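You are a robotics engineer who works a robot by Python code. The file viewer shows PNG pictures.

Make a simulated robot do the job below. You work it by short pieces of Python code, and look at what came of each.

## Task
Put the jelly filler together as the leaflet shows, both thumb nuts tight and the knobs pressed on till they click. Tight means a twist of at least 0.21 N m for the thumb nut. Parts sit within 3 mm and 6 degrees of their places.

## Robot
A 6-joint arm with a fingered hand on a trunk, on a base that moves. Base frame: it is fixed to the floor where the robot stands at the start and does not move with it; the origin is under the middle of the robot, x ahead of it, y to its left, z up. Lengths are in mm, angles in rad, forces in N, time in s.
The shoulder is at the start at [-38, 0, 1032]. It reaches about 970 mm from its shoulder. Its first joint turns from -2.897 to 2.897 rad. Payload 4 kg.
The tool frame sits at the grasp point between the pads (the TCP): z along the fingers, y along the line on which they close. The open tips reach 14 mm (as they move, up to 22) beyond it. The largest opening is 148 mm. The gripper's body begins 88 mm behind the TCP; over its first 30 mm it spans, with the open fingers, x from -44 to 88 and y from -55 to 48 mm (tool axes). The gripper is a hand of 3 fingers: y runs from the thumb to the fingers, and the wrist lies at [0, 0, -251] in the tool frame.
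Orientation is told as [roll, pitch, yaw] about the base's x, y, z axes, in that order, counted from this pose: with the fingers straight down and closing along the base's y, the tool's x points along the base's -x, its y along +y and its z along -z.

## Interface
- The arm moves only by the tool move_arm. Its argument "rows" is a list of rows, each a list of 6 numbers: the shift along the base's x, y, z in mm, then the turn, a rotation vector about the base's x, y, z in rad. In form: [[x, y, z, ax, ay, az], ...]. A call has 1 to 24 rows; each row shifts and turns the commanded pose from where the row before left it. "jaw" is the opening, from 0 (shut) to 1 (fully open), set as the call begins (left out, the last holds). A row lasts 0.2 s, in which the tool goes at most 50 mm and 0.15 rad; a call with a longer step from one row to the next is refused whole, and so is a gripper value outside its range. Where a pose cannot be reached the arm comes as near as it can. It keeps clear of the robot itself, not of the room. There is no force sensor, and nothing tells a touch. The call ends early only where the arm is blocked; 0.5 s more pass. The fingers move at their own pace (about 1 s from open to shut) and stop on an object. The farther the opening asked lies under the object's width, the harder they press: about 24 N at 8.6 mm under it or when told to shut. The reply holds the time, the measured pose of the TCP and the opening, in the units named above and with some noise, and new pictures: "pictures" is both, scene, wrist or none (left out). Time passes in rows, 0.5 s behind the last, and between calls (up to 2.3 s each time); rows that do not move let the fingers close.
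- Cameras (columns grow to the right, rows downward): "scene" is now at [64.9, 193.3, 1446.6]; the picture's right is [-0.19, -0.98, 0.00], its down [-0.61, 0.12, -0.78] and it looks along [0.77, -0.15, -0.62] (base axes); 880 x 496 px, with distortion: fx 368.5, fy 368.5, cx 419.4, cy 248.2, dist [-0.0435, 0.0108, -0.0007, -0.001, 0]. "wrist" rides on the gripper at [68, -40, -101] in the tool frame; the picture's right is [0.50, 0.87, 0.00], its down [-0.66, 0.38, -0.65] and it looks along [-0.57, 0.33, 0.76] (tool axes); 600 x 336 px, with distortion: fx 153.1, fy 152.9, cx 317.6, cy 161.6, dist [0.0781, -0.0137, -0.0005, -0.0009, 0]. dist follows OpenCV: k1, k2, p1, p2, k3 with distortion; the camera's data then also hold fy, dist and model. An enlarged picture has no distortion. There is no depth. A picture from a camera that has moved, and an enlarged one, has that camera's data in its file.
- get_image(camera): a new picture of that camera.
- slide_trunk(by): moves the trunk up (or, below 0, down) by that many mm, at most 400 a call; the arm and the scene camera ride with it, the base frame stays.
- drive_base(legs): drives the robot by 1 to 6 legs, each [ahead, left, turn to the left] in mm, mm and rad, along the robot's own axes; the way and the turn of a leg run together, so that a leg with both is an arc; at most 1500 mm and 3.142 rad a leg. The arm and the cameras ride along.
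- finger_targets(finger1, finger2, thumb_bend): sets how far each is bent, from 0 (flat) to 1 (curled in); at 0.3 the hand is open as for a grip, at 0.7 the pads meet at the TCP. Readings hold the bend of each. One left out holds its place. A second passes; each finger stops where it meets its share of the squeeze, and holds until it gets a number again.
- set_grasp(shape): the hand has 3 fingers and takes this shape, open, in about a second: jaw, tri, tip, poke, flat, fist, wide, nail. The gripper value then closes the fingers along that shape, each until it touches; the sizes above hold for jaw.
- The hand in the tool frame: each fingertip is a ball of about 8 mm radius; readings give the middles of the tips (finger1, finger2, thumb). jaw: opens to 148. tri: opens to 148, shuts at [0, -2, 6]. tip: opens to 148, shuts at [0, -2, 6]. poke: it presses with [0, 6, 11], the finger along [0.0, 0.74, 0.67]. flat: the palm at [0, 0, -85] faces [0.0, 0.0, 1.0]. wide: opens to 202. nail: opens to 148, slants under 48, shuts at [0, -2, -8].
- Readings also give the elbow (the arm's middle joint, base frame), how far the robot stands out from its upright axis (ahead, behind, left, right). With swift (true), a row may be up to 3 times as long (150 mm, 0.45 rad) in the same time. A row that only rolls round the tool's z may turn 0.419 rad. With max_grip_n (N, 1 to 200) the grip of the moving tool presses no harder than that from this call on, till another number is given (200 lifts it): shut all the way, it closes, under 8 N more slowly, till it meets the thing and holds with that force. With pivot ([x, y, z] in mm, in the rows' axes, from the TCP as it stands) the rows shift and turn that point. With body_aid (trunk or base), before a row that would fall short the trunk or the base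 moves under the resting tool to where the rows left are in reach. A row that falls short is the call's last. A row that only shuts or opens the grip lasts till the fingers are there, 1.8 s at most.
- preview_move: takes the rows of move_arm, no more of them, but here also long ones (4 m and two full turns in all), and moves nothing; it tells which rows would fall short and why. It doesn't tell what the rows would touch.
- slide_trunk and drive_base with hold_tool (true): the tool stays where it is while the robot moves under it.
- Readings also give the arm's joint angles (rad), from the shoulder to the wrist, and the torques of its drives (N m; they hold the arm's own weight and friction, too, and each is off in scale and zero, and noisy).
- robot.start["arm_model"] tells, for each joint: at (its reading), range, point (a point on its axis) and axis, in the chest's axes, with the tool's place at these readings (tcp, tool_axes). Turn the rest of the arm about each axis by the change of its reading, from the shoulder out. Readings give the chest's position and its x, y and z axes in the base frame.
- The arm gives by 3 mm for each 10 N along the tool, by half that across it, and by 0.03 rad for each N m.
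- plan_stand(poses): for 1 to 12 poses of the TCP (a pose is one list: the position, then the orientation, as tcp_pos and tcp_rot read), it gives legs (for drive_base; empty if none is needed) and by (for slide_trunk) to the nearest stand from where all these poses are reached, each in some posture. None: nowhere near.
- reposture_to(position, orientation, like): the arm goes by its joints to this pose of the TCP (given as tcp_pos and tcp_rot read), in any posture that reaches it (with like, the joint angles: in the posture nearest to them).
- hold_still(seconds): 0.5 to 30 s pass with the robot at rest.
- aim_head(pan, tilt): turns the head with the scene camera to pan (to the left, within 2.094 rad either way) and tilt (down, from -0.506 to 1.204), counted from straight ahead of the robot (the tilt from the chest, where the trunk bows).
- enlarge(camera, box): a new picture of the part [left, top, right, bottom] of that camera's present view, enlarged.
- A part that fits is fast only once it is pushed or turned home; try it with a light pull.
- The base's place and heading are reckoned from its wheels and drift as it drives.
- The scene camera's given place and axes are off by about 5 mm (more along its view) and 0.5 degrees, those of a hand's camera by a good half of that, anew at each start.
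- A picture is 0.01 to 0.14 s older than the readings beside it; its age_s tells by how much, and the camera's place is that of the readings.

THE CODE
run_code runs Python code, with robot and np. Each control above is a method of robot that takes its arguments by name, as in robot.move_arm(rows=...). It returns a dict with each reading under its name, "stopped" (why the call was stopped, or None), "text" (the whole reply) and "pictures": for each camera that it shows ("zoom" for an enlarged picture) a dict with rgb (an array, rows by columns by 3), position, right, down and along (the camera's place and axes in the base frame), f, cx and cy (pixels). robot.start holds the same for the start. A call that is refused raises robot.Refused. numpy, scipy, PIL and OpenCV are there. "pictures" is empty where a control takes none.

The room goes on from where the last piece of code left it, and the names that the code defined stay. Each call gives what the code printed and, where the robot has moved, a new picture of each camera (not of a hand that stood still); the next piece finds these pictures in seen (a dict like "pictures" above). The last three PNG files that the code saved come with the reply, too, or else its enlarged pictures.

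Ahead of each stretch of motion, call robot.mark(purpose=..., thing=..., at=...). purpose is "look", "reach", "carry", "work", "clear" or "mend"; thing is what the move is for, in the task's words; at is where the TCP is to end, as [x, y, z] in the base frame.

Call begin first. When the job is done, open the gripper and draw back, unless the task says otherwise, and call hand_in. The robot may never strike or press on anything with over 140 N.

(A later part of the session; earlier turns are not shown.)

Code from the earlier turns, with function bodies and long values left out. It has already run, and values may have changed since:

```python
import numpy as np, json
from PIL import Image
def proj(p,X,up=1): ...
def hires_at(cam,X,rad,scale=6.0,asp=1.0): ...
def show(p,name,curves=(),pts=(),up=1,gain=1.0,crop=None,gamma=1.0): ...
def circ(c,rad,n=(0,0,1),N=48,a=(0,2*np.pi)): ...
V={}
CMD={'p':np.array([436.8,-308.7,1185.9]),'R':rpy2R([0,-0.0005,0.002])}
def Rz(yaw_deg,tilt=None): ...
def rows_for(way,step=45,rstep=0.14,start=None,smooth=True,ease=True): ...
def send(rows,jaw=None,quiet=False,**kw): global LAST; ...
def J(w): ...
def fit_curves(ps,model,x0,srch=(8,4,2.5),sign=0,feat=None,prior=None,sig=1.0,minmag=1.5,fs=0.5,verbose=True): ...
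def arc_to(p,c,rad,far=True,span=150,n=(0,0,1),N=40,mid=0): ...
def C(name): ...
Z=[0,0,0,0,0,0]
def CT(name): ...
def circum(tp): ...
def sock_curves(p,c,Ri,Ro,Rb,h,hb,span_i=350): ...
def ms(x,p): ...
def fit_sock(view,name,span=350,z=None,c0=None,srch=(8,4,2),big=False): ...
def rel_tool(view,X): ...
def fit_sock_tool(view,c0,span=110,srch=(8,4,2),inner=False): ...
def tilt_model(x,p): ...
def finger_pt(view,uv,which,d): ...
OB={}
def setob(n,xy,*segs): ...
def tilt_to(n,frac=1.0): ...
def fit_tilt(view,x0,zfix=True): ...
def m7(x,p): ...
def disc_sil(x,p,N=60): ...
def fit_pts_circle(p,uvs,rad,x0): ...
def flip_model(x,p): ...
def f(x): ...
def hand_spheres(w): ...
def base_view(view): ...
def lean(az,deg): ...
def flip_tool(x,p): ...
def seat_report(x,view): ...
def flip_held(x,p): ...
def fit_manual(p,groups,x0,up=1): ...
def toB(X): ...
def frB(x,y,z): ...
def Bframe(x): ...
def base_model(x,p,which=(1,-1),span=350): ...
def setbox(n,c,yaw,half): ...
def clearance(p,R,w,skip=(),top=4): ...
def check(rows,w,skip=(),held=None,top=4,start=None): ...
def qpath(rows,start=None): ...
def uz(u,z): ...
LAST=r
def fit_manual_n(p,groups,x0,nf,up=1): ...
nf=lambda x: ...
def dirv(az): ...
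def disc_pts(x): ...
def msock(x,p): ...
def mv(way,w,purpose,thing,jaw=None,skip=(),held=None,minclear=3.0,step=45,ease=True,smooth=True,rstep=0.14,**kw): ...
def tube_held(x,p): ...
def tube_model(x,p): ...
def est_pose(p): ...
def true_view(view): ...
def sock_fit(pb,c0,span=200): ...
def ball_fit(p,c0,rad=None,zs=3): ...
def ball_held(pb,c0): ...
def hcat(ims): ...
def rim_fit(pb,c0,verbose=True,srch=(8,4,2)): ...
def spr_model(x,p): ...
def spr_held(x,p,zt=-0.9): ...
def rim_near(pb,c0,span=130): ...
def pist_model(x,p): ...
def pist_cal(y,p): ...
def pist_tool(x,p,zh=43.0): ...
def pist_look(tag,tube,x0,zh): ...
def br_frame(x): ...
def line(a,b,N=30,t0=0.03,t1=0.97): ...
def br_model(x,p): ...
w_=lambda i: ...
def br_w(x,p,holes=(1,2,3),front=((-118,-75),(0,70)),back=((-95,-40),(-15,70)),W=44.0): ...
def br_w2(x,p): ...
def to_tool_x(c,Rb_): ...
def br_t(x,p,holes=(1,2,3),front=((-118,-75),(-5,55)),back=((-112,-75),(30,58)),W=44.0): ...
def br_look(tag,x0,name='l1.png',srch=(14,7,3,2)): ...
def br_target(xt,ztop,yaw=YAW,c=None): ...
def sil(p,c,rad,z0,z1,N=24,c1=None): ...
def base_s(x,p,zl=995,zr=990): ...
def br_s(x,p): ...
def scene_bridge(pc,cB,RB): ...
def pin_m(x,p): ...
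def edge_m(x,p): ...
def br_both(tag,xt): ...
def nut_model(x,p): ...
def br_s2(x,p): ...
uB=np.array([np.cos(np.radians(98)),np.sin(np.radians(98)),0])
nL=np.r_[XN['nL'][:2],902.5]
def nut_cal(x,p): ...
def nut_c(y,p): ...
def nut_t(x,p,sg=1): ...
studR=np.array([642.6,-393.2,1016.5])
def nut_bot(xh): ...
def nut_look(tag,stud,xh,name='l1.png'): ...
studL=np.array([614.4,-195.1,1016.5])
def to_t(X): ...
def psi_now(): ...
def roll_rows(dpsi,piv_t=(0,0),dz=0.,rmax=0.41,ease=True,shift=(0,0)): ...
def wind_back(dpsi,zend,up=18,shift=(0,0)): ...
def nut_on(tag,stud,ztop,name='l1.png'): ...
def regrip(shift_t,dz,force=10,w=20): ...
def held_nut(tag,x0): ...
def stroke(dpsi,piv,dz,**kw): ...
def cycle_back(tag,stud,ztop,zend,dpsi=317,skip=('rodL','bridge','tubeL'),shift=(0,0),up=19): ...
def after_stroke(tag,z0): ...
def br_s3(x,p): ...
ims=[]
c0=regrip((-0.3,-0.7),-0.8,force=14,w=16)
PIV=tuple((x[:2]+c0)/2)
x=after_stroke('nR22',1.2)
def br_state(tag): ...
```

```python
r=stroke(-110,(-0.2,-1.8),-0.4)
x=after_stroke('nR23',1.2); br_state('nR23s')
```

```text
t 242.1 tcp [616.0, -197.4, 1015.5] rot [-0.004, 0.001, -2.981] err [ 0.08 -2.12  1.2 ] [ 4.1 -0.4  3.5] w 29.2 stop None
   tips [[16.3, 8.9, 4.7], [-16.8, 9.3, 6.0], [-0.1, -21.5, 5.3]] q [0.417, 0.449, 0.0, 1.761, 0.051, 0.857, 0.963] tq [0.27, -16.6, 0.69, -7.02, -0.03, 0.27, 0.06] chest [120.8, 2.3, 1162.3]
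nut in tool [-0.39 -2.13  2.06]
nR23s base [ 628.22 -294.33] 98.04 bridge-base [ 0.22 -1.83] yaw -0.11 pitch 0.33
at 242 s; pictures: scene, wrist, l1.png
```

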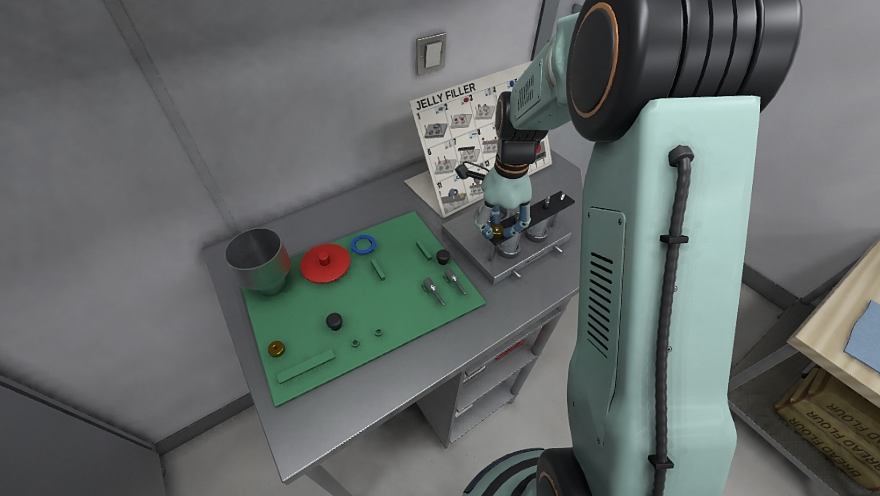

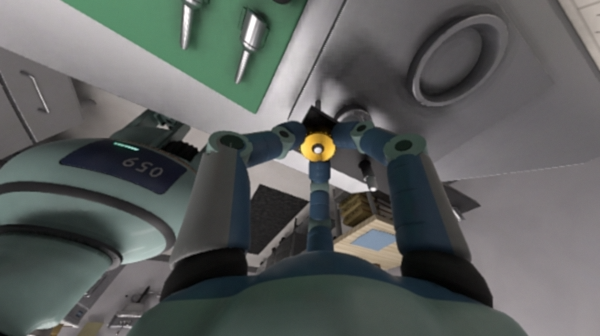

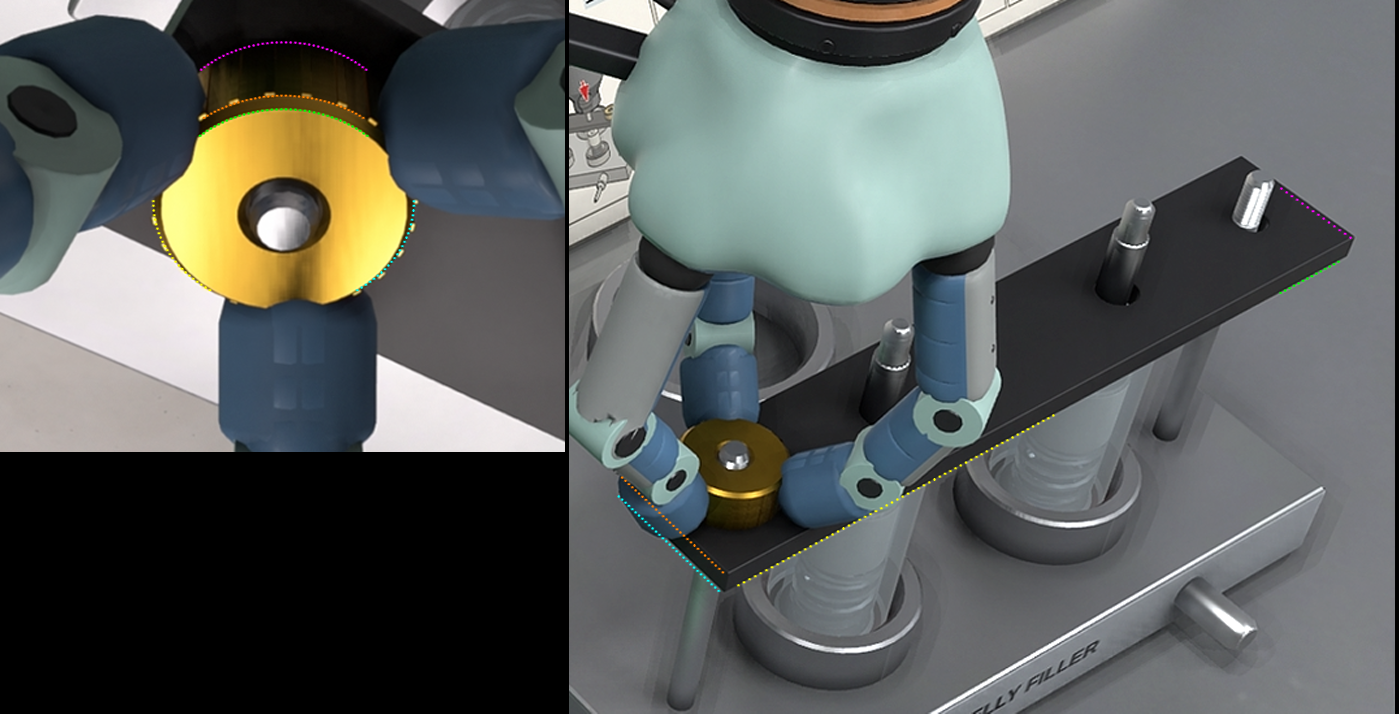

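```python
r=stroke(-102,(-0.3,-2.0),-0.4)
x=after_stroke('nR24',2); br_state('nR24s')
ims=[]
for tag in ('nR19s','nR22s','nR23s','nR24s'):
    pc=C(tag); uv=proj(pc,[np.r_[studL[:2],1003]],4)[0].astype(int)
    ims.append(show(pc,None,up=4,gain=2.0,gamma=0.7,crop=(uv[0]-170,uv[1]-190,uv[0]+170,uv[1]+220)))
Image.fromarray(hcat(ims)).save('l2.png')
```

```text
t 243.8 tcp [613.2, -195.1, 1016.3] rot [0.001, -0.004, 1.52] err [-0.09 -1.56  2.4 ] [4.  0.8 1.6] w 29.1 stop None
   tips [[16.3, 8.9, 4.7], [-16.8, 9.3, 6.0], [-0.1, -21.5, 5.3]] q [0.414, 0.443, 0.0, 1.772, 0.051, 0.85, 2.747] tq [-1.13, -16.63, 0.62, -7.4, 0.37, -0.1, 0.13] chest [120.3, 2.3, 1162.3]
nut in tool [-0.77 -1.67  3.36]
nR24s base [ 628.23 -294.4 ] 98.02 bridge-base [ 0.4  -0.06] yaw 0.69 pitch -0.2
at 244 s; pictures: scene, wrist, l1.png, l2.png
```

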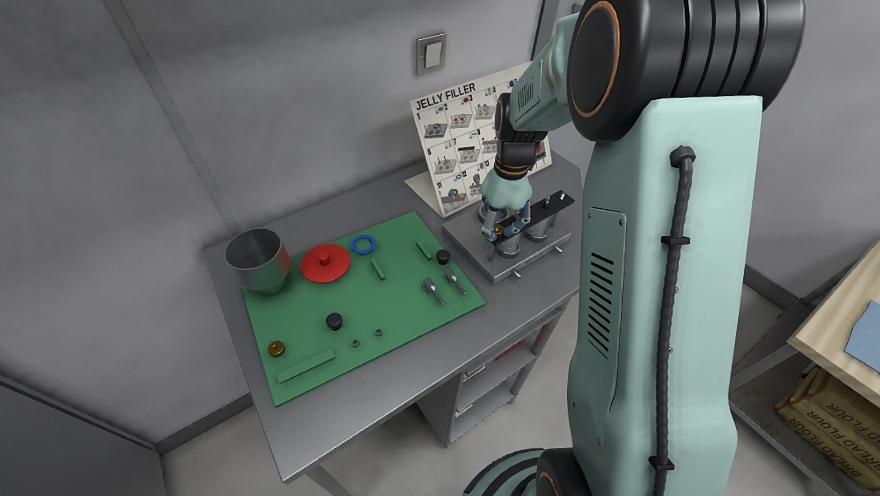

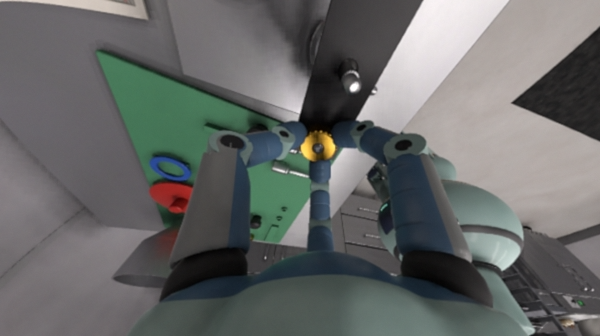

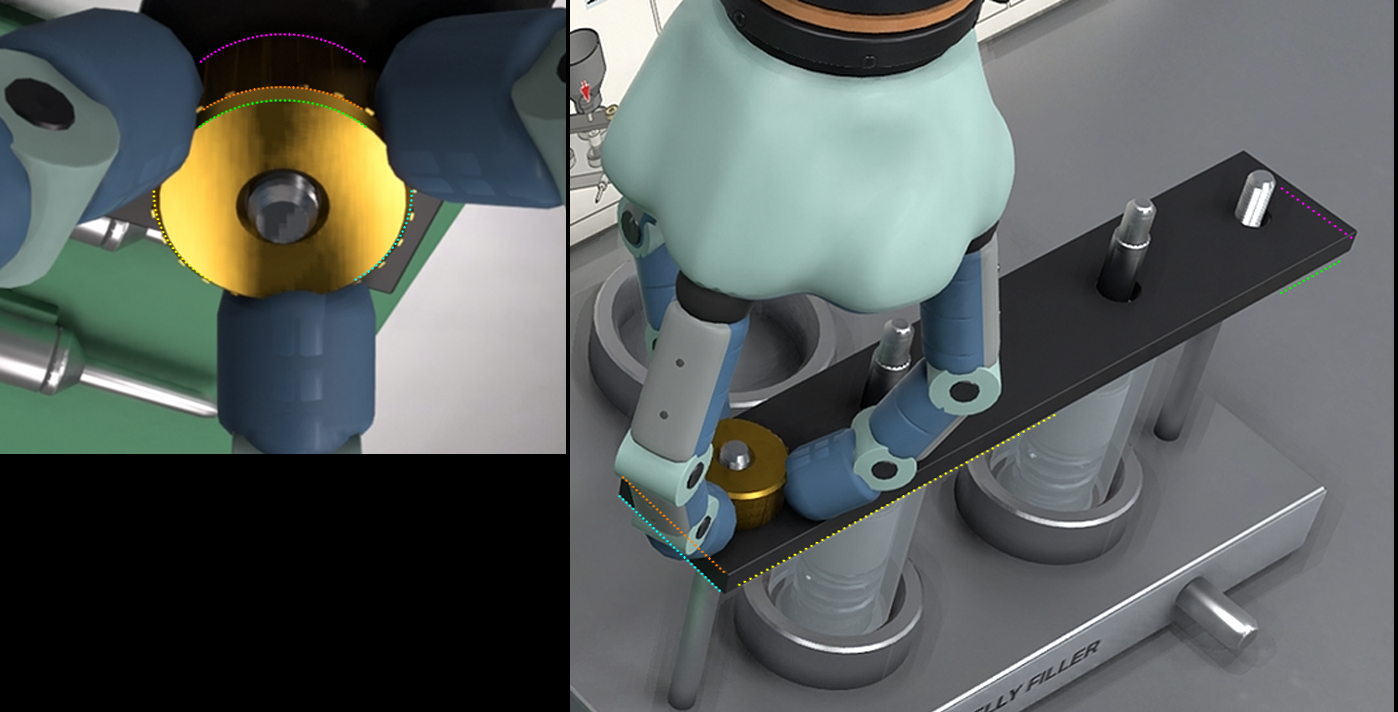

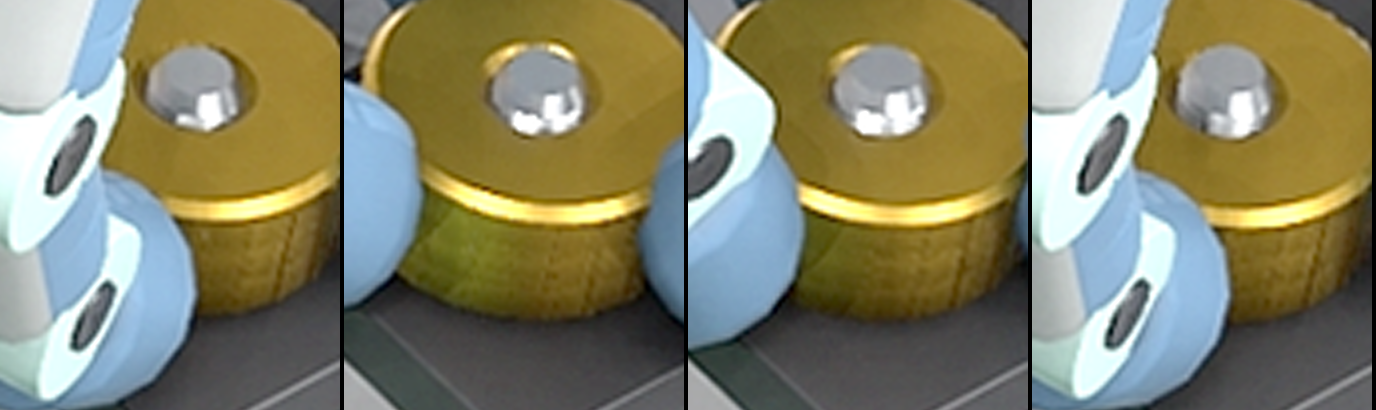

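```python
robot.mark(purpose='clear',thing='thumb nut',at=list(map(float,CMD['p']+[0,0,26])))
r=send([Z,[0,0,12,0,0,0],[0,0,14,0,0,0.14]],jaw=J(42),pictures='none')
p=hires_at('scene',[[615,-195.6,1035],[615,-195.6,960],[642,-394,1035],[642,-394,960]],35); V['nR25s']=p; pc=C('nR25s')
def br_tilt(tag):
    pc=C(tag)
    xB=fit_curves(pc,lambda y,p:base_s(np.r_[y,3.98,913.0,26.56],p,965,965),[628.2,-294.4,np.radians(98.1)],srch=(5,3,2),fs=0.7,verbose=False)
    def m(y,p): return br_s3(np.r_[xB[:2]+[0.2,-1.0]+y[0]*uB[:2],y[1],xB[2]-0.002,y[2],0.003],p)
    y=fit_curves(pc,m,[0,1000.8,0.004],srch=(9,5,3,2),verbose=False)
    print(tag,'along',y[0].round(2),'z left/right stud',(y[1]-100*y[2]).round(2),(y[1]+100*y[2]).round(2)); return [c[0] for c in m(y,pc)]
for t in ('nR12s','nR19s','nR23s','nR24s','nR25s'): cur=br_tilt(t)
show(pc,'l1.png',cur,up=1.7,gain=1.4)
```

```text
t 245.5 tcp [613.8, -194.5, 1040.8] rot [0.0, -0.003, 1.662] err [ 0.51 -0.96  0.9 ] [3.  0.3 3.6] w 40.6 stop None
   tips [[24.6, 13.9, 6.2], [-24.3, 14.7, 5.8], [-0.2, -28.8, 6.3]] q [0.415, 0.407, 0.0, 1.747, 0.049, 0.913, 2.608] tq [0.42, -15.16, 0.63, -7.16, 0.0, 0.0, 0.1] chest [120.4, 2.5, 1162.3]
nR12s along -0.07 z left/right stud 1000.35 1001.02
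nR19s along -1.0 z left/right stud 1000.21 1001.44
nR23s along -0.97 z left/right stud 1000.02 1001.25
nR24s along -0.66 z left/right stud 999.43 1003.25
nR25s along -0.48 z left/right stud 999.57 1004.13
at 245 s; pictures: scene, wrist, l1.png
```

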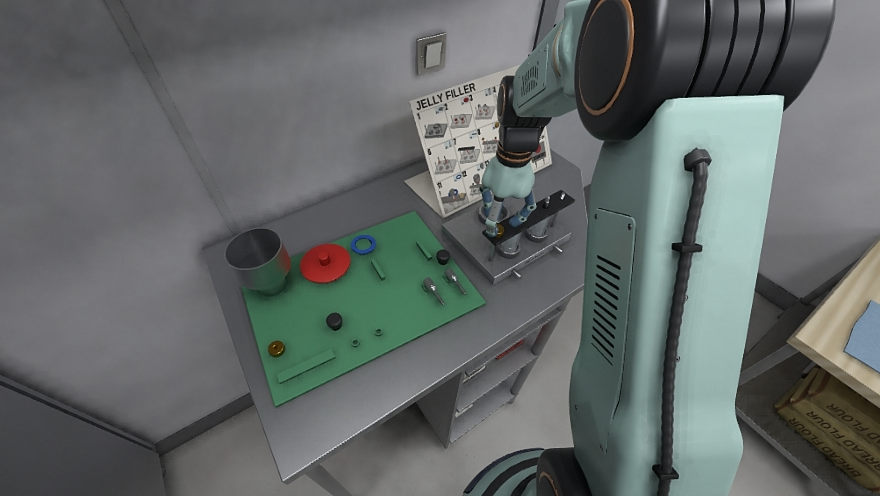

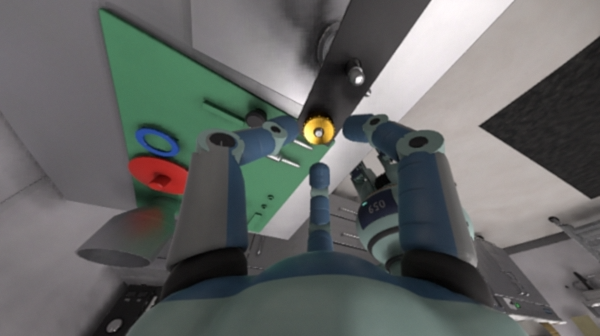

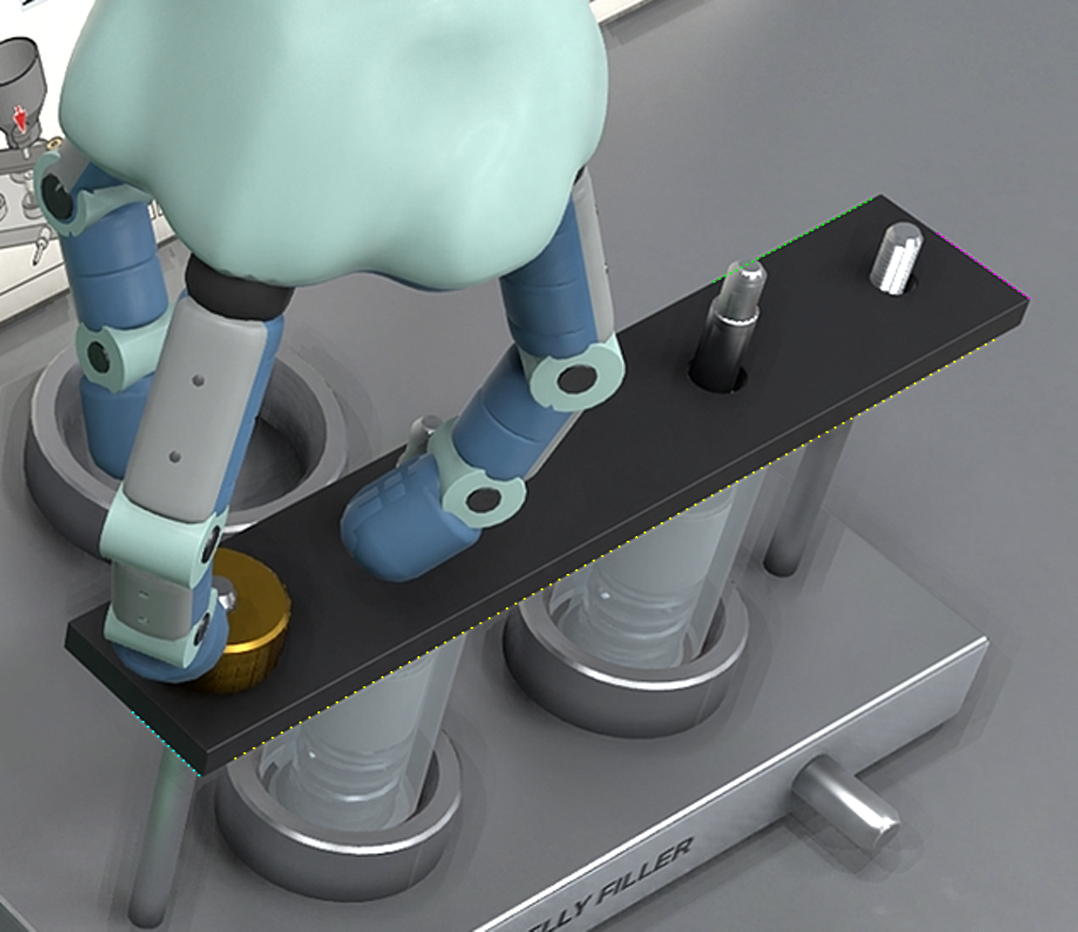

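```python
setob('nutOnL',[615.3,-195.2],(15.3,1000,1017))
print(psi_now()); Rs=Rz(-130)
way=[(CMD['p']+[-2,45,12],Rz(-245),30),(nL+[0,-120,95],Rz(-165),45),(nL+[-0.5,-12,50],Rz(-136),35),(nL+[-0.5,1.5,26],Rs,20)]
rows=rows_for(way,rstep=0.148); print(len(rows),np.round(qpath(rows)[[0,-1]],2))
r=mv(way,42,'reach','thumb nut',skip=(),minclear=3,rstep=0.148)
p=hires_at('wrist',[nL-[0,0,6]],30,asp=1.2); V['nL0']=p; pb=true_view('nL0'); print(pb['T'])
def nut_flat(pb,c):
    m=lambda x,p: nut_t(np.r_[x[:2],c[2],0,0],p,-1)
    x=fit_curves(pb,m,c[:2],srch=(12,6,3,2)); return np.r_[x,c[2]],[k[0] for k in m(x,pb)]
xn,cur=nut_flat(pb,nL); print(xn-pb['T'])
show(pb,'l1.png',cur,[],up=1.5,gain=1.2)
```

```text
95.02140913183142
18 [[ 0.39  0.39  1.77  0.04  0.9   2.57  0.  ]
 [-0.57  0.68  1.65 -0.07  0.74  1.32  0.  ]]
clear: [(12.2, 'nutOnL', 'f1', 0), (14.9, 'nutL', 'f2', 17), (15.6, 'rodL', 'f1', 1), (21.4, 'prodL', 'f1', 0)]
t 249.6 tcp [607.8, 293.6, 930.2] rot [-0.002, 0.001, -2.267] err [-1.45 -1.41  1.7 ] [2.1 0.9 1.9] w 40.6 stop None
   tips [[24.6, 13.9, 6.2], [-24.3, 14.7, 5.8], [-0.2, -28.8, 6.3]] q [-0.569, 0.67, 0.0, 1.66, -0.066, 0.74, 1.314] tq [-1.9, -17.79, 0.61, -6.17, -0.11, 0.04, 0.04] chest [120.3, 2.4, 1162.3]
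[607.29 293.78 930.32]
  fit [610.72 292.82] n 133 / 168 med 0.16 inl 0.83
[  3.43  -0.95 -27.82]
at 250 s; pictures: scene, wrist, l1.png
```

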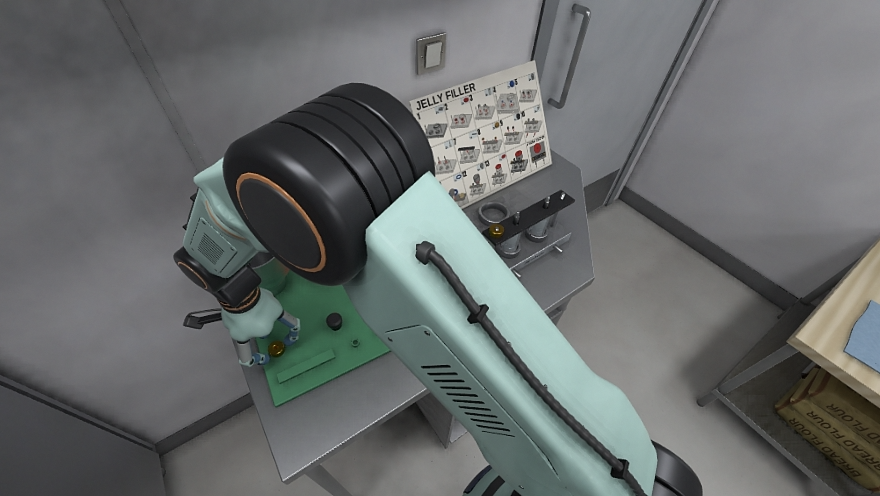

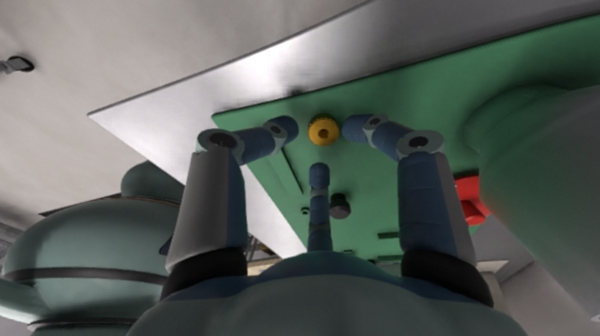

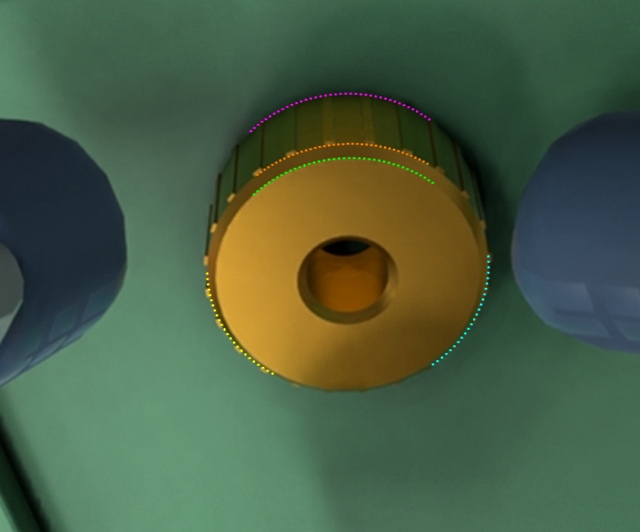

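```python
d=np.array([3.4,-1.2,902.9-CMD['p'][2]])
r=mv([(CMD['p']+d*[1,1,0.45],None,10),(CMD['p']+d,None,9)],42,'reach','thumb nut',skip=('nutL','mat'),minclear=2,max_grip_n=10)
p=hires_at('wrist',[nL-[0,0,6]],30,asp=1.3); V['nL1']=p; pb=true_view('nL1'); xn,cur=nut_flat(pb,nL); rel=(xn-pb['T'])@pb['R']; print(rel)
a=show(pb,None,cur,[],up=1.1,gain=1.2)
assert np.linalg.norm(rel[:2]-[0,-1])<3.5 and rel[2]<2.8
r=send([Z],jaw=J(20),pictures='none',max_grip_n=10); print(circum(LAST['fingertips']))
OB.pop('nutL',None)
r=mv([(CMD['p']+[0,0,9],None,7),(CMD['p']+[0,-5,45],Rz(-112),20)],30,'carry','thumb nut',skip=('mat',),minclear=2)
cc_=circum(LAST['fingertips']); print(cc_)
T=np.array(LAST['tcp_pos'])
p=hires_at('wrist',[T-[0,0,7]],28,asp=1.3); V['nL3']=p; pt=CT('nL3')
xh=fit_curves(pt,nut_t,np.r_[cc_[0],0.7,0,0],srch=(8,5,3,2),prior=lambda y:[(y[0]-cc_[0][0])*1,(y[1]-cc_[0][1])*1]); print(np.degrees(xh[3:]))
b=show(pt,None,[c[0] for c in nut_t(xh,pt)],[],up=1.1,gain=1.2); Image.fromarray(hcat([a,b])).save('l1.png')
```

```text
clear: [(3.6, 'table', 'f1', 2), (47.5, 'knobL', 'f2', 2), (50.9, 'hopper', 'f1', 2), (91.3, 'ringA', 'f2', 2)]
t 250.7 tcp [612.3, 291.2, 905.0] rot [-0.002, 0.001, -2.267] err [-0.35 -2.61  2.1 ] [2.1 0.9 1.9] w 40.7 stop None
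   tips [[24.6, 13.9, 6.2], [-24.3, 14.7, 5.8], [-0.2, -28.8, 6.3]] q [-0.56, 0.721, 0.0, 1.649, -0.07, 0.702, 1.309] tq [-1.55, -18.11, 0.51, -4.84, -0.06, 0.07, 0.12] chest [120.5, 2.4, 1162.3]
  fit [610.18 292.56] n 142 / 168 med 0.26 inl 0.82
[ 0.   -1.95  2.37]
t 252.0 tcp [611.5, 292.7, 902.7] rot [-0.002, 0.001, -2.265] err [-1.15 -1.11 -0.2 ] [2.  0.9 3.9] w 32.3 stop None
   tips [[17.1, 10.9, 3.9], [-16.6, 9.3, 3.1], [0.0, -20.4, 4.6]] q [-0.56, 0.723, 0.0, 1.649, -0.07, 0.7, 1.309] tq [-1.18, -17.84, 0.72, -5.36, 0.02, 0.01, 0.07] chest [120.4, 2.4, 1162.3]
(array([ 0.75, -0.49]), np.float64(19.924039850635367))
clear: [(4.5, 'table', 'f1', 0), (50.7, 'knobL', 'f2', 0), (53.0, 'hopper', 'f1', 0), (94.8, 'ringA', 'f2', 0)]
t 253.4 tcp [611.5, 287.5, 948.2] rot [0.0, 0.002, -1.957] err [-1.15 -1.31  0.3 ] [ 1.9 -0.8 -2.2] w 32.2 stop None
   tips [[17.1, 10.9, 3.9], [-16.6, 9.3, 3.1], [0.0, -20.4, 4.6]] q [-0.557, 0.639, 0.0, 1.653, -0.065, 0.775, 0.99] tq [-0.66, -18.25, 0.6, -6.05, -0.05, -0.04, 0.07] chest [120.5, 2.6, 1162.3]
(array([ 0.75, -0.49]), np.float64(19.924039850635367))
  fit [ 0.64 -0.68  1.8  -0.01 -0.01] n 145 / 168 med 0.23 inl 0.86
[-0.37 -0.32]
at 253 s; pictures: scene, wrist, l1.png
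```

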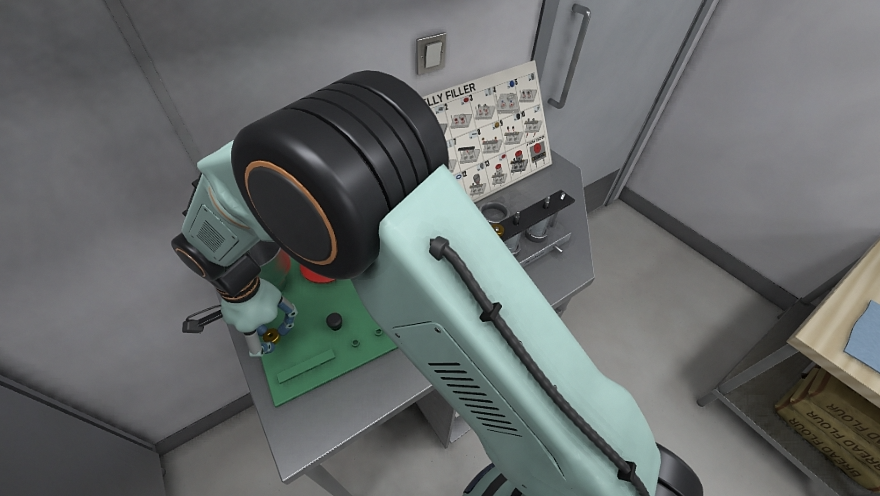

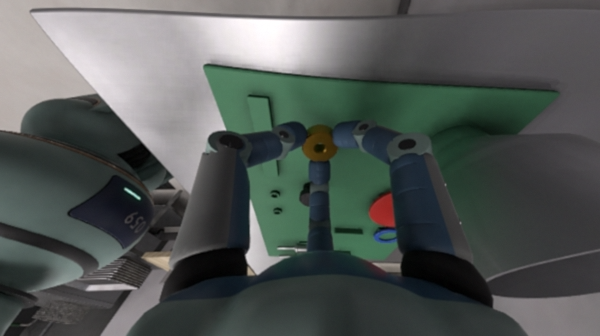

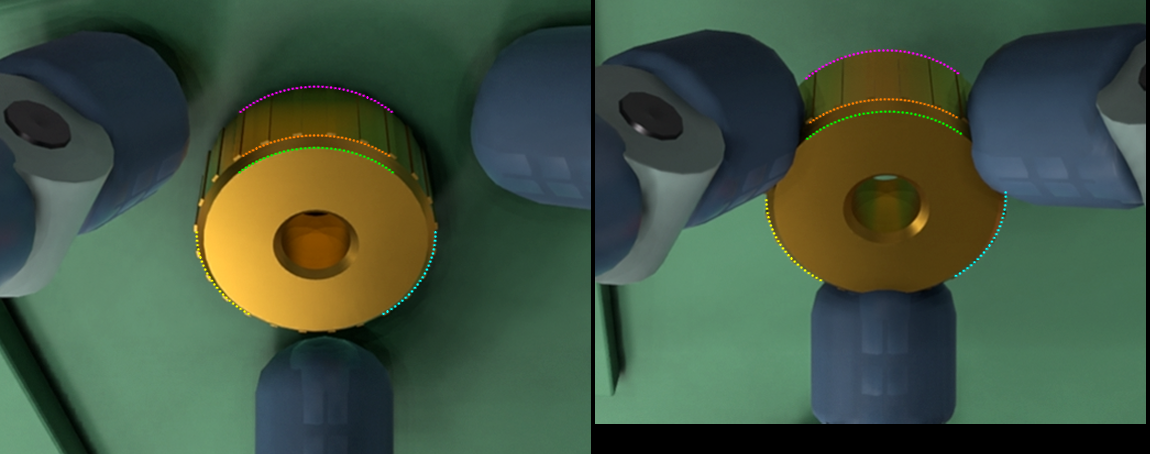

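```python
studR=np.array([642.8,-393.2,1016.5]); Rs=Rz(33); setob('rodR',studR,(4,911,1017))
tg=studR+[0,0,6]-Rs@nut_bot(xh)+[-0.8,1.7,0]
way=[([610,200,1010],Rz(-88),35),([620,-170,1062],Rz(-15),45),(tg+[-2,50,26],Rz(22),40),(tg+[0,4,14],Rs,22),(tg,Rs,10)]
rows=rows_for(way,rstep=0.148); print(len(rows),np.round(qpath(rows)[[0,-1]],2))
r=mv(way,28,'carry','thumb nut',held=(15,16),minclear=3,rstep=0.148)
xh=nut_look('nL4',studR,xh)
```

```text
21 [[-0.53  0.6   1.68 -0.06  0.79  0.89  0.  ]
 [ 0.69  0.74  1.17  0.06  1.16 -2.85  0.  ]]
clear: [(5.3, 'rodR', 'held', 20), (7.9, 'prodR', 'held', 17), (12.6, 'prodL', 'held', 13), (23.5, 'bridge', 'f2', 20)]
t 258.0 tcp [641.9, -394.0, 1039.0] rot [0.0, -0.003, 0.578] err [-0.15 -3.43  0.7 ] [ 1.6 -2.5  2. ] w 30.0 stop None
   tips [[17.1, 10.9, 3.9], [-15.6, 10.3, 3.4], [0.4, -19.5, 5.3]] q [0.695, 0.745, 0.0, 1.162, 0.065, 1.166, -2.864] tq [0.5, -21.62, 0.7, -7.34, -0.13, -0.07, 0.1] chest [120.5, 2.3, 1162.3]
  fit [ 0.3  -0.    3.2   0.    0.01] n 149 / 168 med 0.16 inl 0.87
T [ 642.27 -394.16 1038.98] nut bottom [ 641.97 -394.22 1021.78] top [ 642.03 -394.32 1035.78] stud-nut [ 0.83  1.02 -5.28]
at 258 s; pictures: scene, wrist, l1.png
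```

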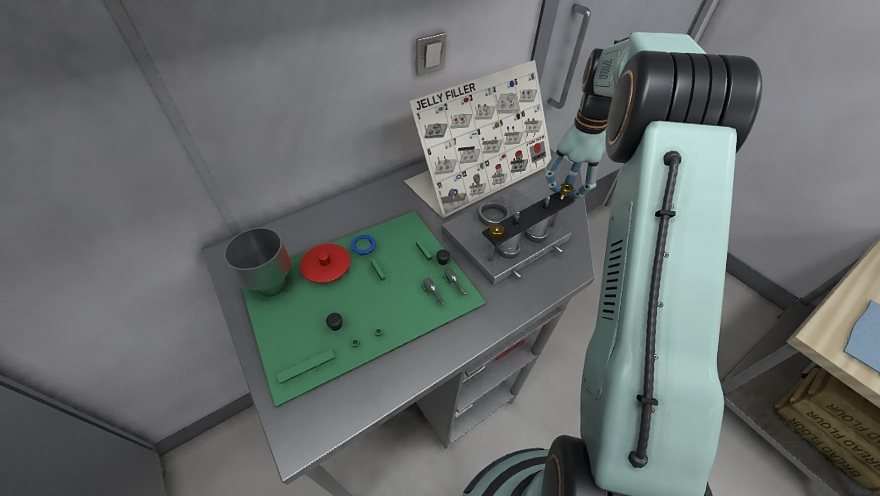

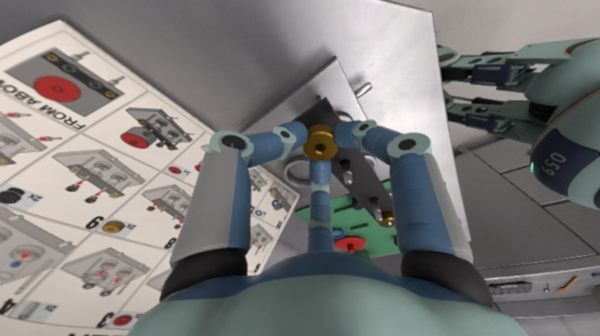

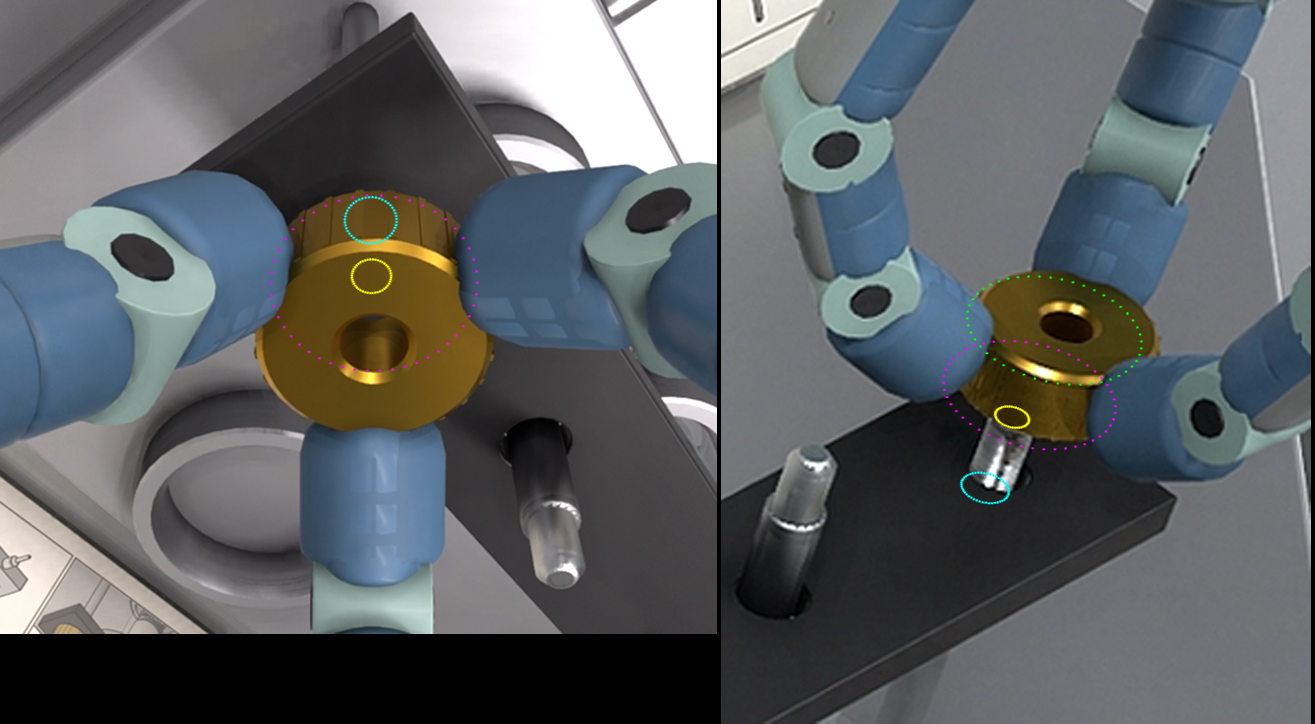

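```python
pb=true_view('nL4'); pc=C('nL4s')
def m(x,p): return sil(p,x,4.0,915,935,N=14)+[(arc_to(p,np.r_[x[:2],912.0],4,False,130,N=12),{})]
xw=fit_curves(pb,m,studR[:2],srch=(14,6,3,2))
a=show(pb,None,[k[0] for k in m(xw,pb)],up=2,crop=(450,0,900,400),gain=1.3)
def m2(x,p): return sil(p,x,4.0,1005,1012,N=14)
xs2=fit_curves(pc,m2,studR[:2],srch=(6,3,2),prior=lambda y:(y-studR[:2])*0.1)
nt=pb['T']+pb['R']@xh[:3]
m3=lambda x,p:[(circ(np.r_[x[:2],nt[2]],5.3,N=32),{}),(arc_to(p,np.r_[x[:2],nt[2]-1.2],15.14,False,70),{}),(arc_to(p,np.r_[x[:2],nt[2]-1.2],15.14,True,60,mid=50),{})]
xn2=fit_curves(pc,m3,nt[:2]+[0,-2],srch=(6,3,2))
b=show(pc,None,[k[0] for k in m2(xs2,pc)+m3(xn2,pc)],up=3,gain=1.3)
Image.fromarray(hcat([a,b])).save('l1.png')
ns=np.array([0.82,0.57]); nw=np.array([np.cos(np.radians(333)),np.sin(np.radians(333))]); nb=pb['T']+pb['R']@nut_bot(xh)
b_=[(xs2-xn2)@ns,(xw-nb[:2])@nw]; print(b_,np.linalg.solve(np.array([ns,nw]),b_), xw-nb[:2])
```

```text
fit [ 644.11 -394.01] n 29 / 40 med 0.26 inl 0.86
  fit [ 644.55 -396.06] n 28 / 28 med 0.08 inl 1.0
  fit [ 642.41 -398.24] n 106 / 112 med 0.31 inl 0.93
[np.float64(2.9947288787140263), np.float64(1.813984112532347)] [2.72 1.34] [2.14 0.21]
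at 258 s; pictures: l1.png
```

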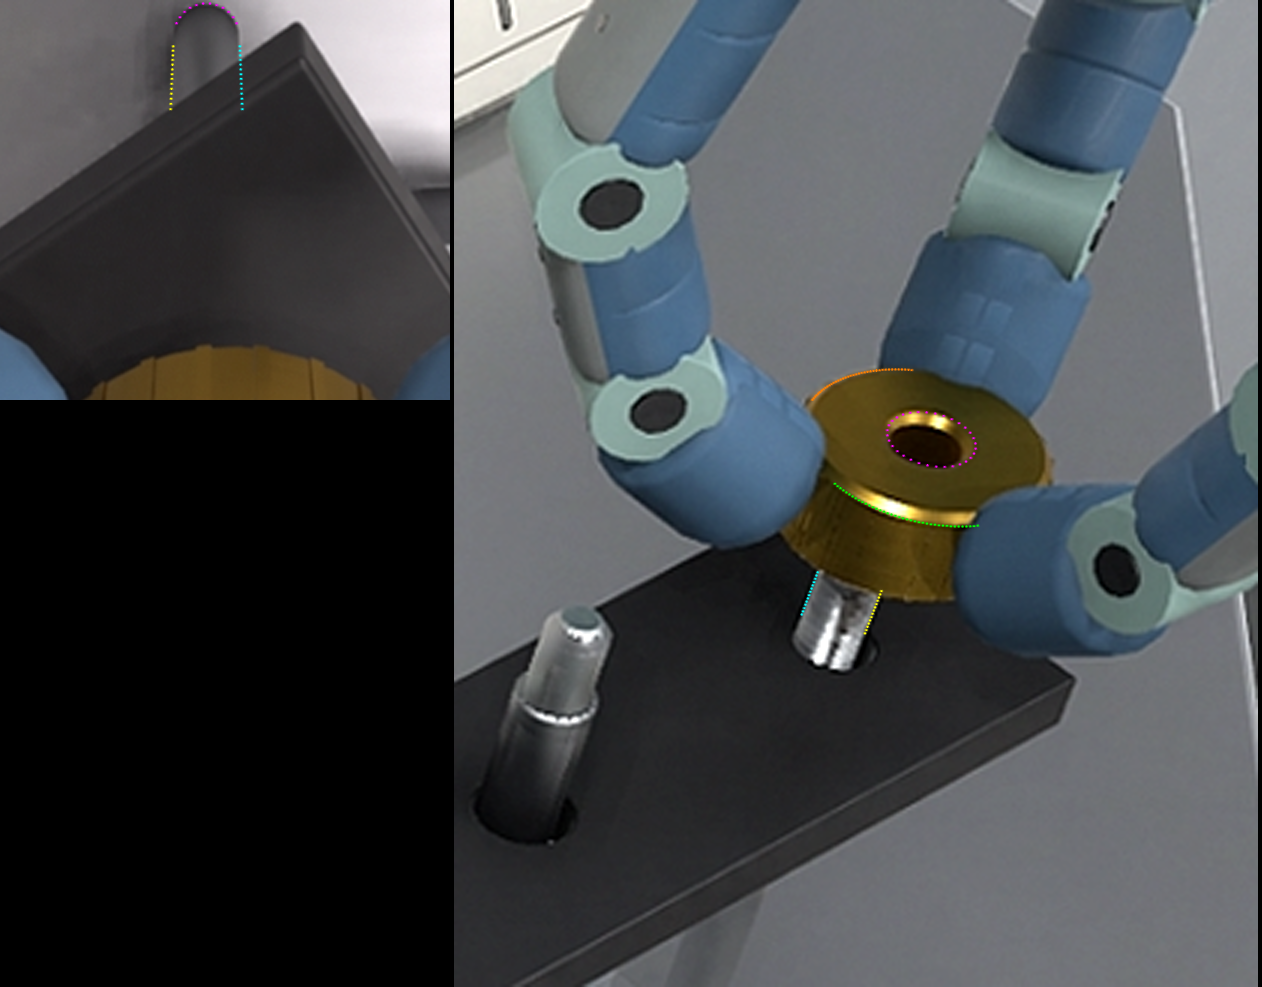

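```python
studR=np.array([644.0,-393.5,1016.5])
r=mv([(CMD['p']+[1.8,0.4,-4.2],None,5)],28,'carry','thumb nut',skip=('rodR',),minclear=3,smooth=False,ease=False)
xh=nut_look('nL5',studR,xh)
pb=true_view('nL5'); pc=C('nL5s')
xw=fit_curves(pb,m,studR[:2],srch=(10,6,3,2)); 
m2=lambda x,p: sil(p,x,4.0,1004.5,1008,N=14)
xs2=fit_curves(pc,m2,xs2,srch=(4,3,2),prior=lambda y:(y-xs2)*0.1); nt=pb['T']+pb['R']@xh[:3]; xn2=fit_curves(pc,m3,nt[:2]+[0.4,-3.5],srch=(6,3,2)); nb=pb['T']+pb['R']@nut_bot(xh)
b_=[(xs2-xn2)@ns,(xw-nb[:2])@nw]; print(b_,np.linalg.solve(np.array([ns,nw]),b_), xw-nb[:2])
```

```text
clear: [(18.0, 'prodR', 'f2', 0), (19.3, 'bridge', 'f1', 0), (32.0, 'tubeR', 'f2', 0), (90.2, 'sockR', 'f2', 0)]
t 258.6 tcp [643.3, -392.5, 1035.3] rot [0.0, -0.003, 0.578] err [-0.55 -2.33  1.2 ] [ 1.6 -2.5  2. ] w 30.0 stop None
   tips [[17.1, 10.9, 3.9], [-15.6, 10.3, 3.4], [0.4, -19.5, 5.3]] q [0.691, 0.752, 0.0, 1.164, 0.065, 1.159, -2.861] tq [1.35, -21.34, 0.57, -7.64, -0.04, -0.08, 0.04] chest [120.7, 2.4, 1162.3]
  fit [0.21 0.05 3.36 0.   0.01] n 151 / 168 med 0.15 inl 0.84
T [ 643.58 -392.48 1034.42] nut bottom [ 643.31 -392.45 1017.06] top [ 643.38 -392.55 1031.06] stud-nut [ 0.69 -1.05 -0.56]
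  fit [ 643.23 -393.48] n 27 / 40 med 0.16 inl 0.93
  fit [ 644.77 -396.31] n 27 / 28 med 0.09 inl 0.93
  fit [ 645.08 -397.72] n 106 / 112 med 0.28 inl 0.92
[np.float64(0.5488835126757441), np.float64(0.3998361397215089)] [0.54 0.18] [-0.08 -1.03]
at 259 s; pictures: scene, wrist, l1.png
```

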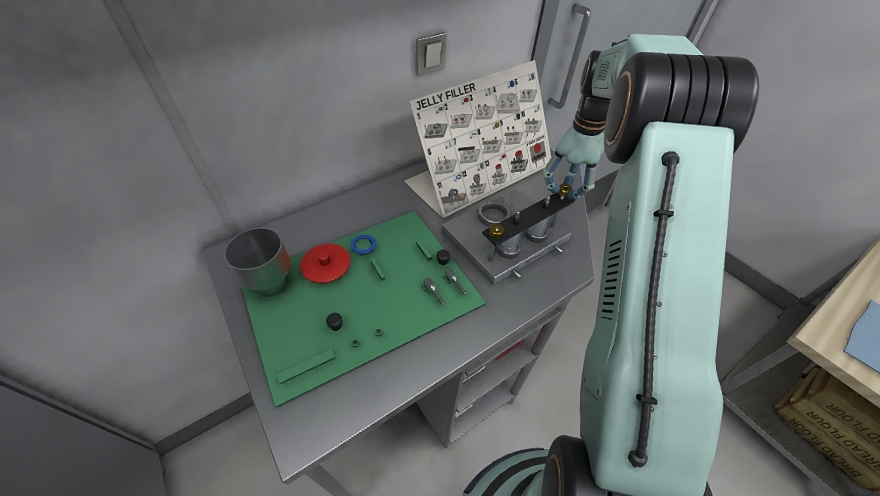

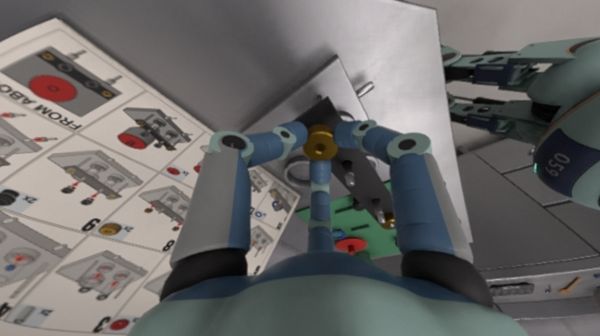

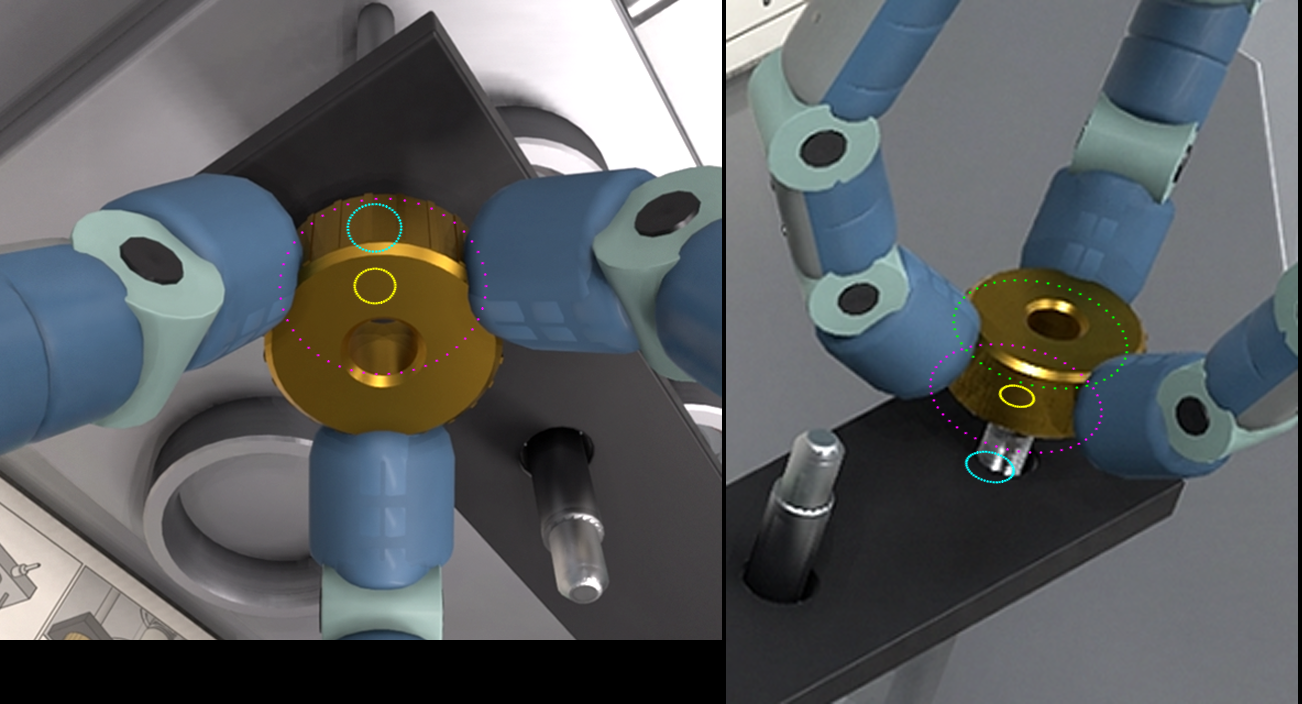

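```python
r=mv([(CMD['p']+[0.3,0,-6],None,3),(CMD['p']+[0.3,0,-15.2],None,4)],28,'carry','thumb nut',skip=('rodR','bridge'),minclear=3,smooth=False,ease=False)
studR=np.array([643.6,-393.0,1016.5])
xh=nut_look('nL6',studR,xh); print(circum(LAST['fingertips']))
```

```text
clear: [(16.3, 'prodR', 'f2', 4), (19.2, 'tubeR', 'f2', 4), (75.0, 'sockR', 'f2', 4), (90.5, 'prodL', 'f2', 4)]
t 259.9 tcp [644.4, -392.2, 1020.5] rot [-0.002, -0.005, 0.578] err [ 0.25 -2.03  1.6 ] [ 1.1 -5.3  2. ] w 30.0 stop None
   tips [[17.1, 10.9, 3.9], [-15.6, 10.3, 3.4], [0.4, -19.5, 5.3]] q [0.688, 0.766, 0.0, 1.18, 0.065, 1.129, -2.861] tq [0.71, -20.31, 0.59, -6.59, -0.04, 0.16, 0.12] chest [120.5, 2.4, 1162.3]
  fit [ 0.15  0.07  3.22  0.01 -0.  ] n 149 / 168 med 0.19 inl 0.88
T [ 644.28 -392.06 1020.15] nut bottom [ 644.13 -392.1  1002.92] top [ 644.13 -392.08 1016.92] stud-nut [-0.53 -0.9  13.58]
(array([ 0.94, -0.01]), np.float64(19.495380524488375))
at 260 s; pictures: scene, wrist, l1.png
```

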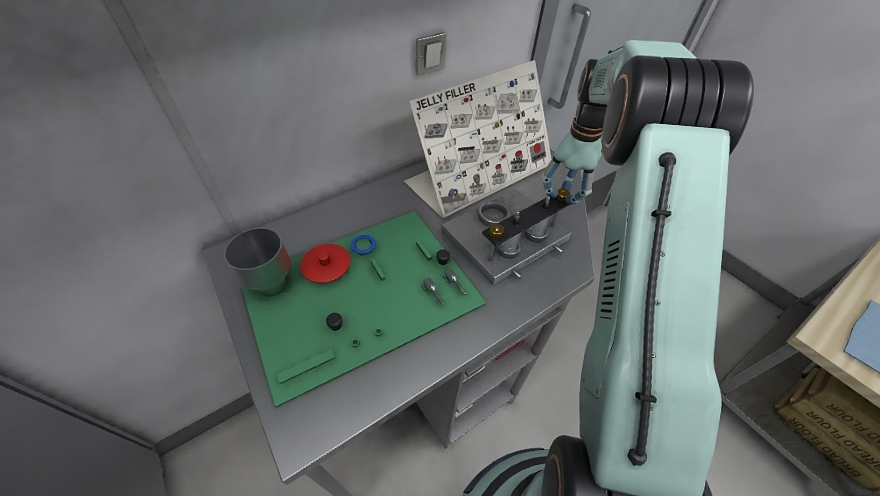

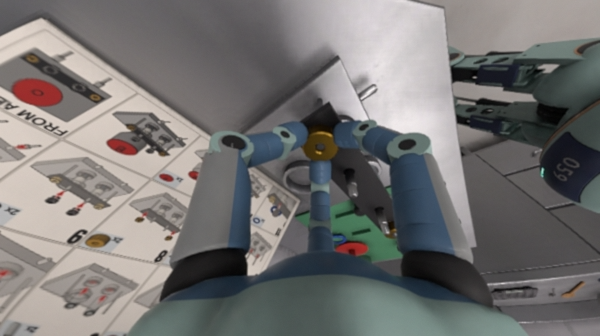

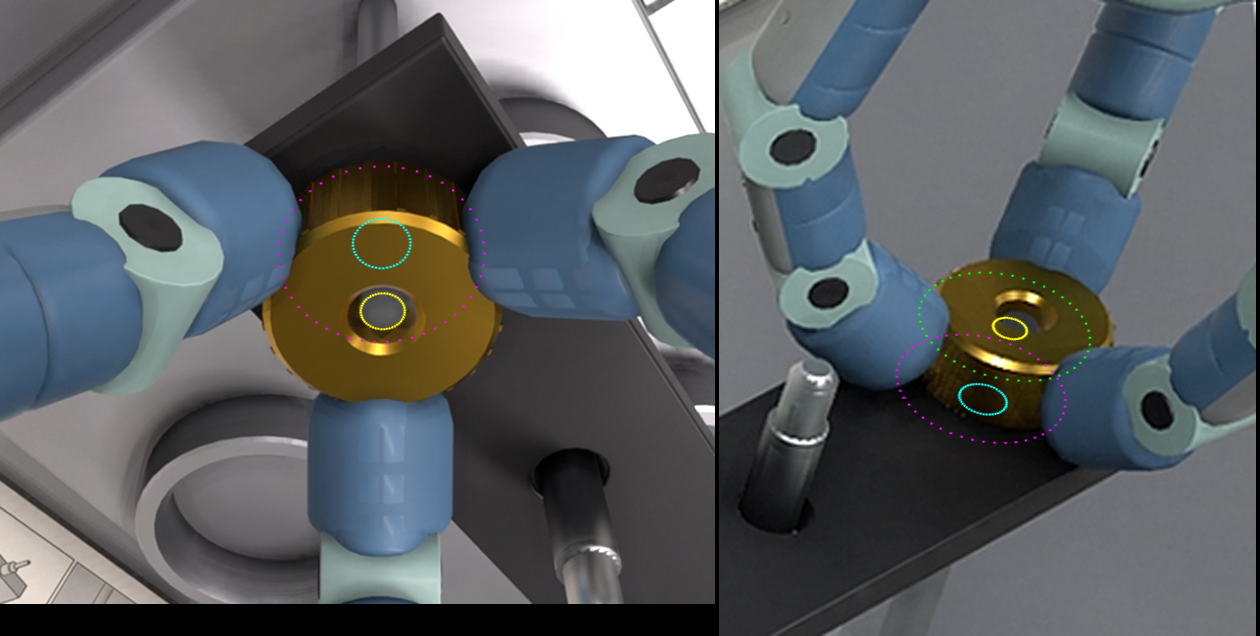

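```python
PIV=(0.55,0.0)
r=stroke(-295,PIV,-1.7)
x=after_stroke('nL7',2.5); br_state('nL7s')
```

```text
t 263.0 tcp [644.5, -392.2, 1019.3] rot [-0.006, 0.004, 1.711] err [ 0.89 -2.28  2.1 ] [-3.1 -6.5  0.6] w 32.1 stop None
   tips [[18.5, 8.5, 3.6], [-15.8, 8.7, 3.0], [0.4, -21.3, 5.4]] q [0.688, 0.763, 0.0, 1.192, 0.063, 1.117, 2.288] tq [0.86, -18.9, 0.54, -6.09, 0.19, 0.11, 0.05] chest [120.4, 2.5, 1162.3]
nut in tool [ 3.99 -2.29 -1.4 ]
nL7s base [ 628.23 -294.41] 98.03 bridge-base [ 0.83 -1.33] yaw 0.29 pitch 0.67
at 263 s; pictures: scene, wrist, l1.png
```

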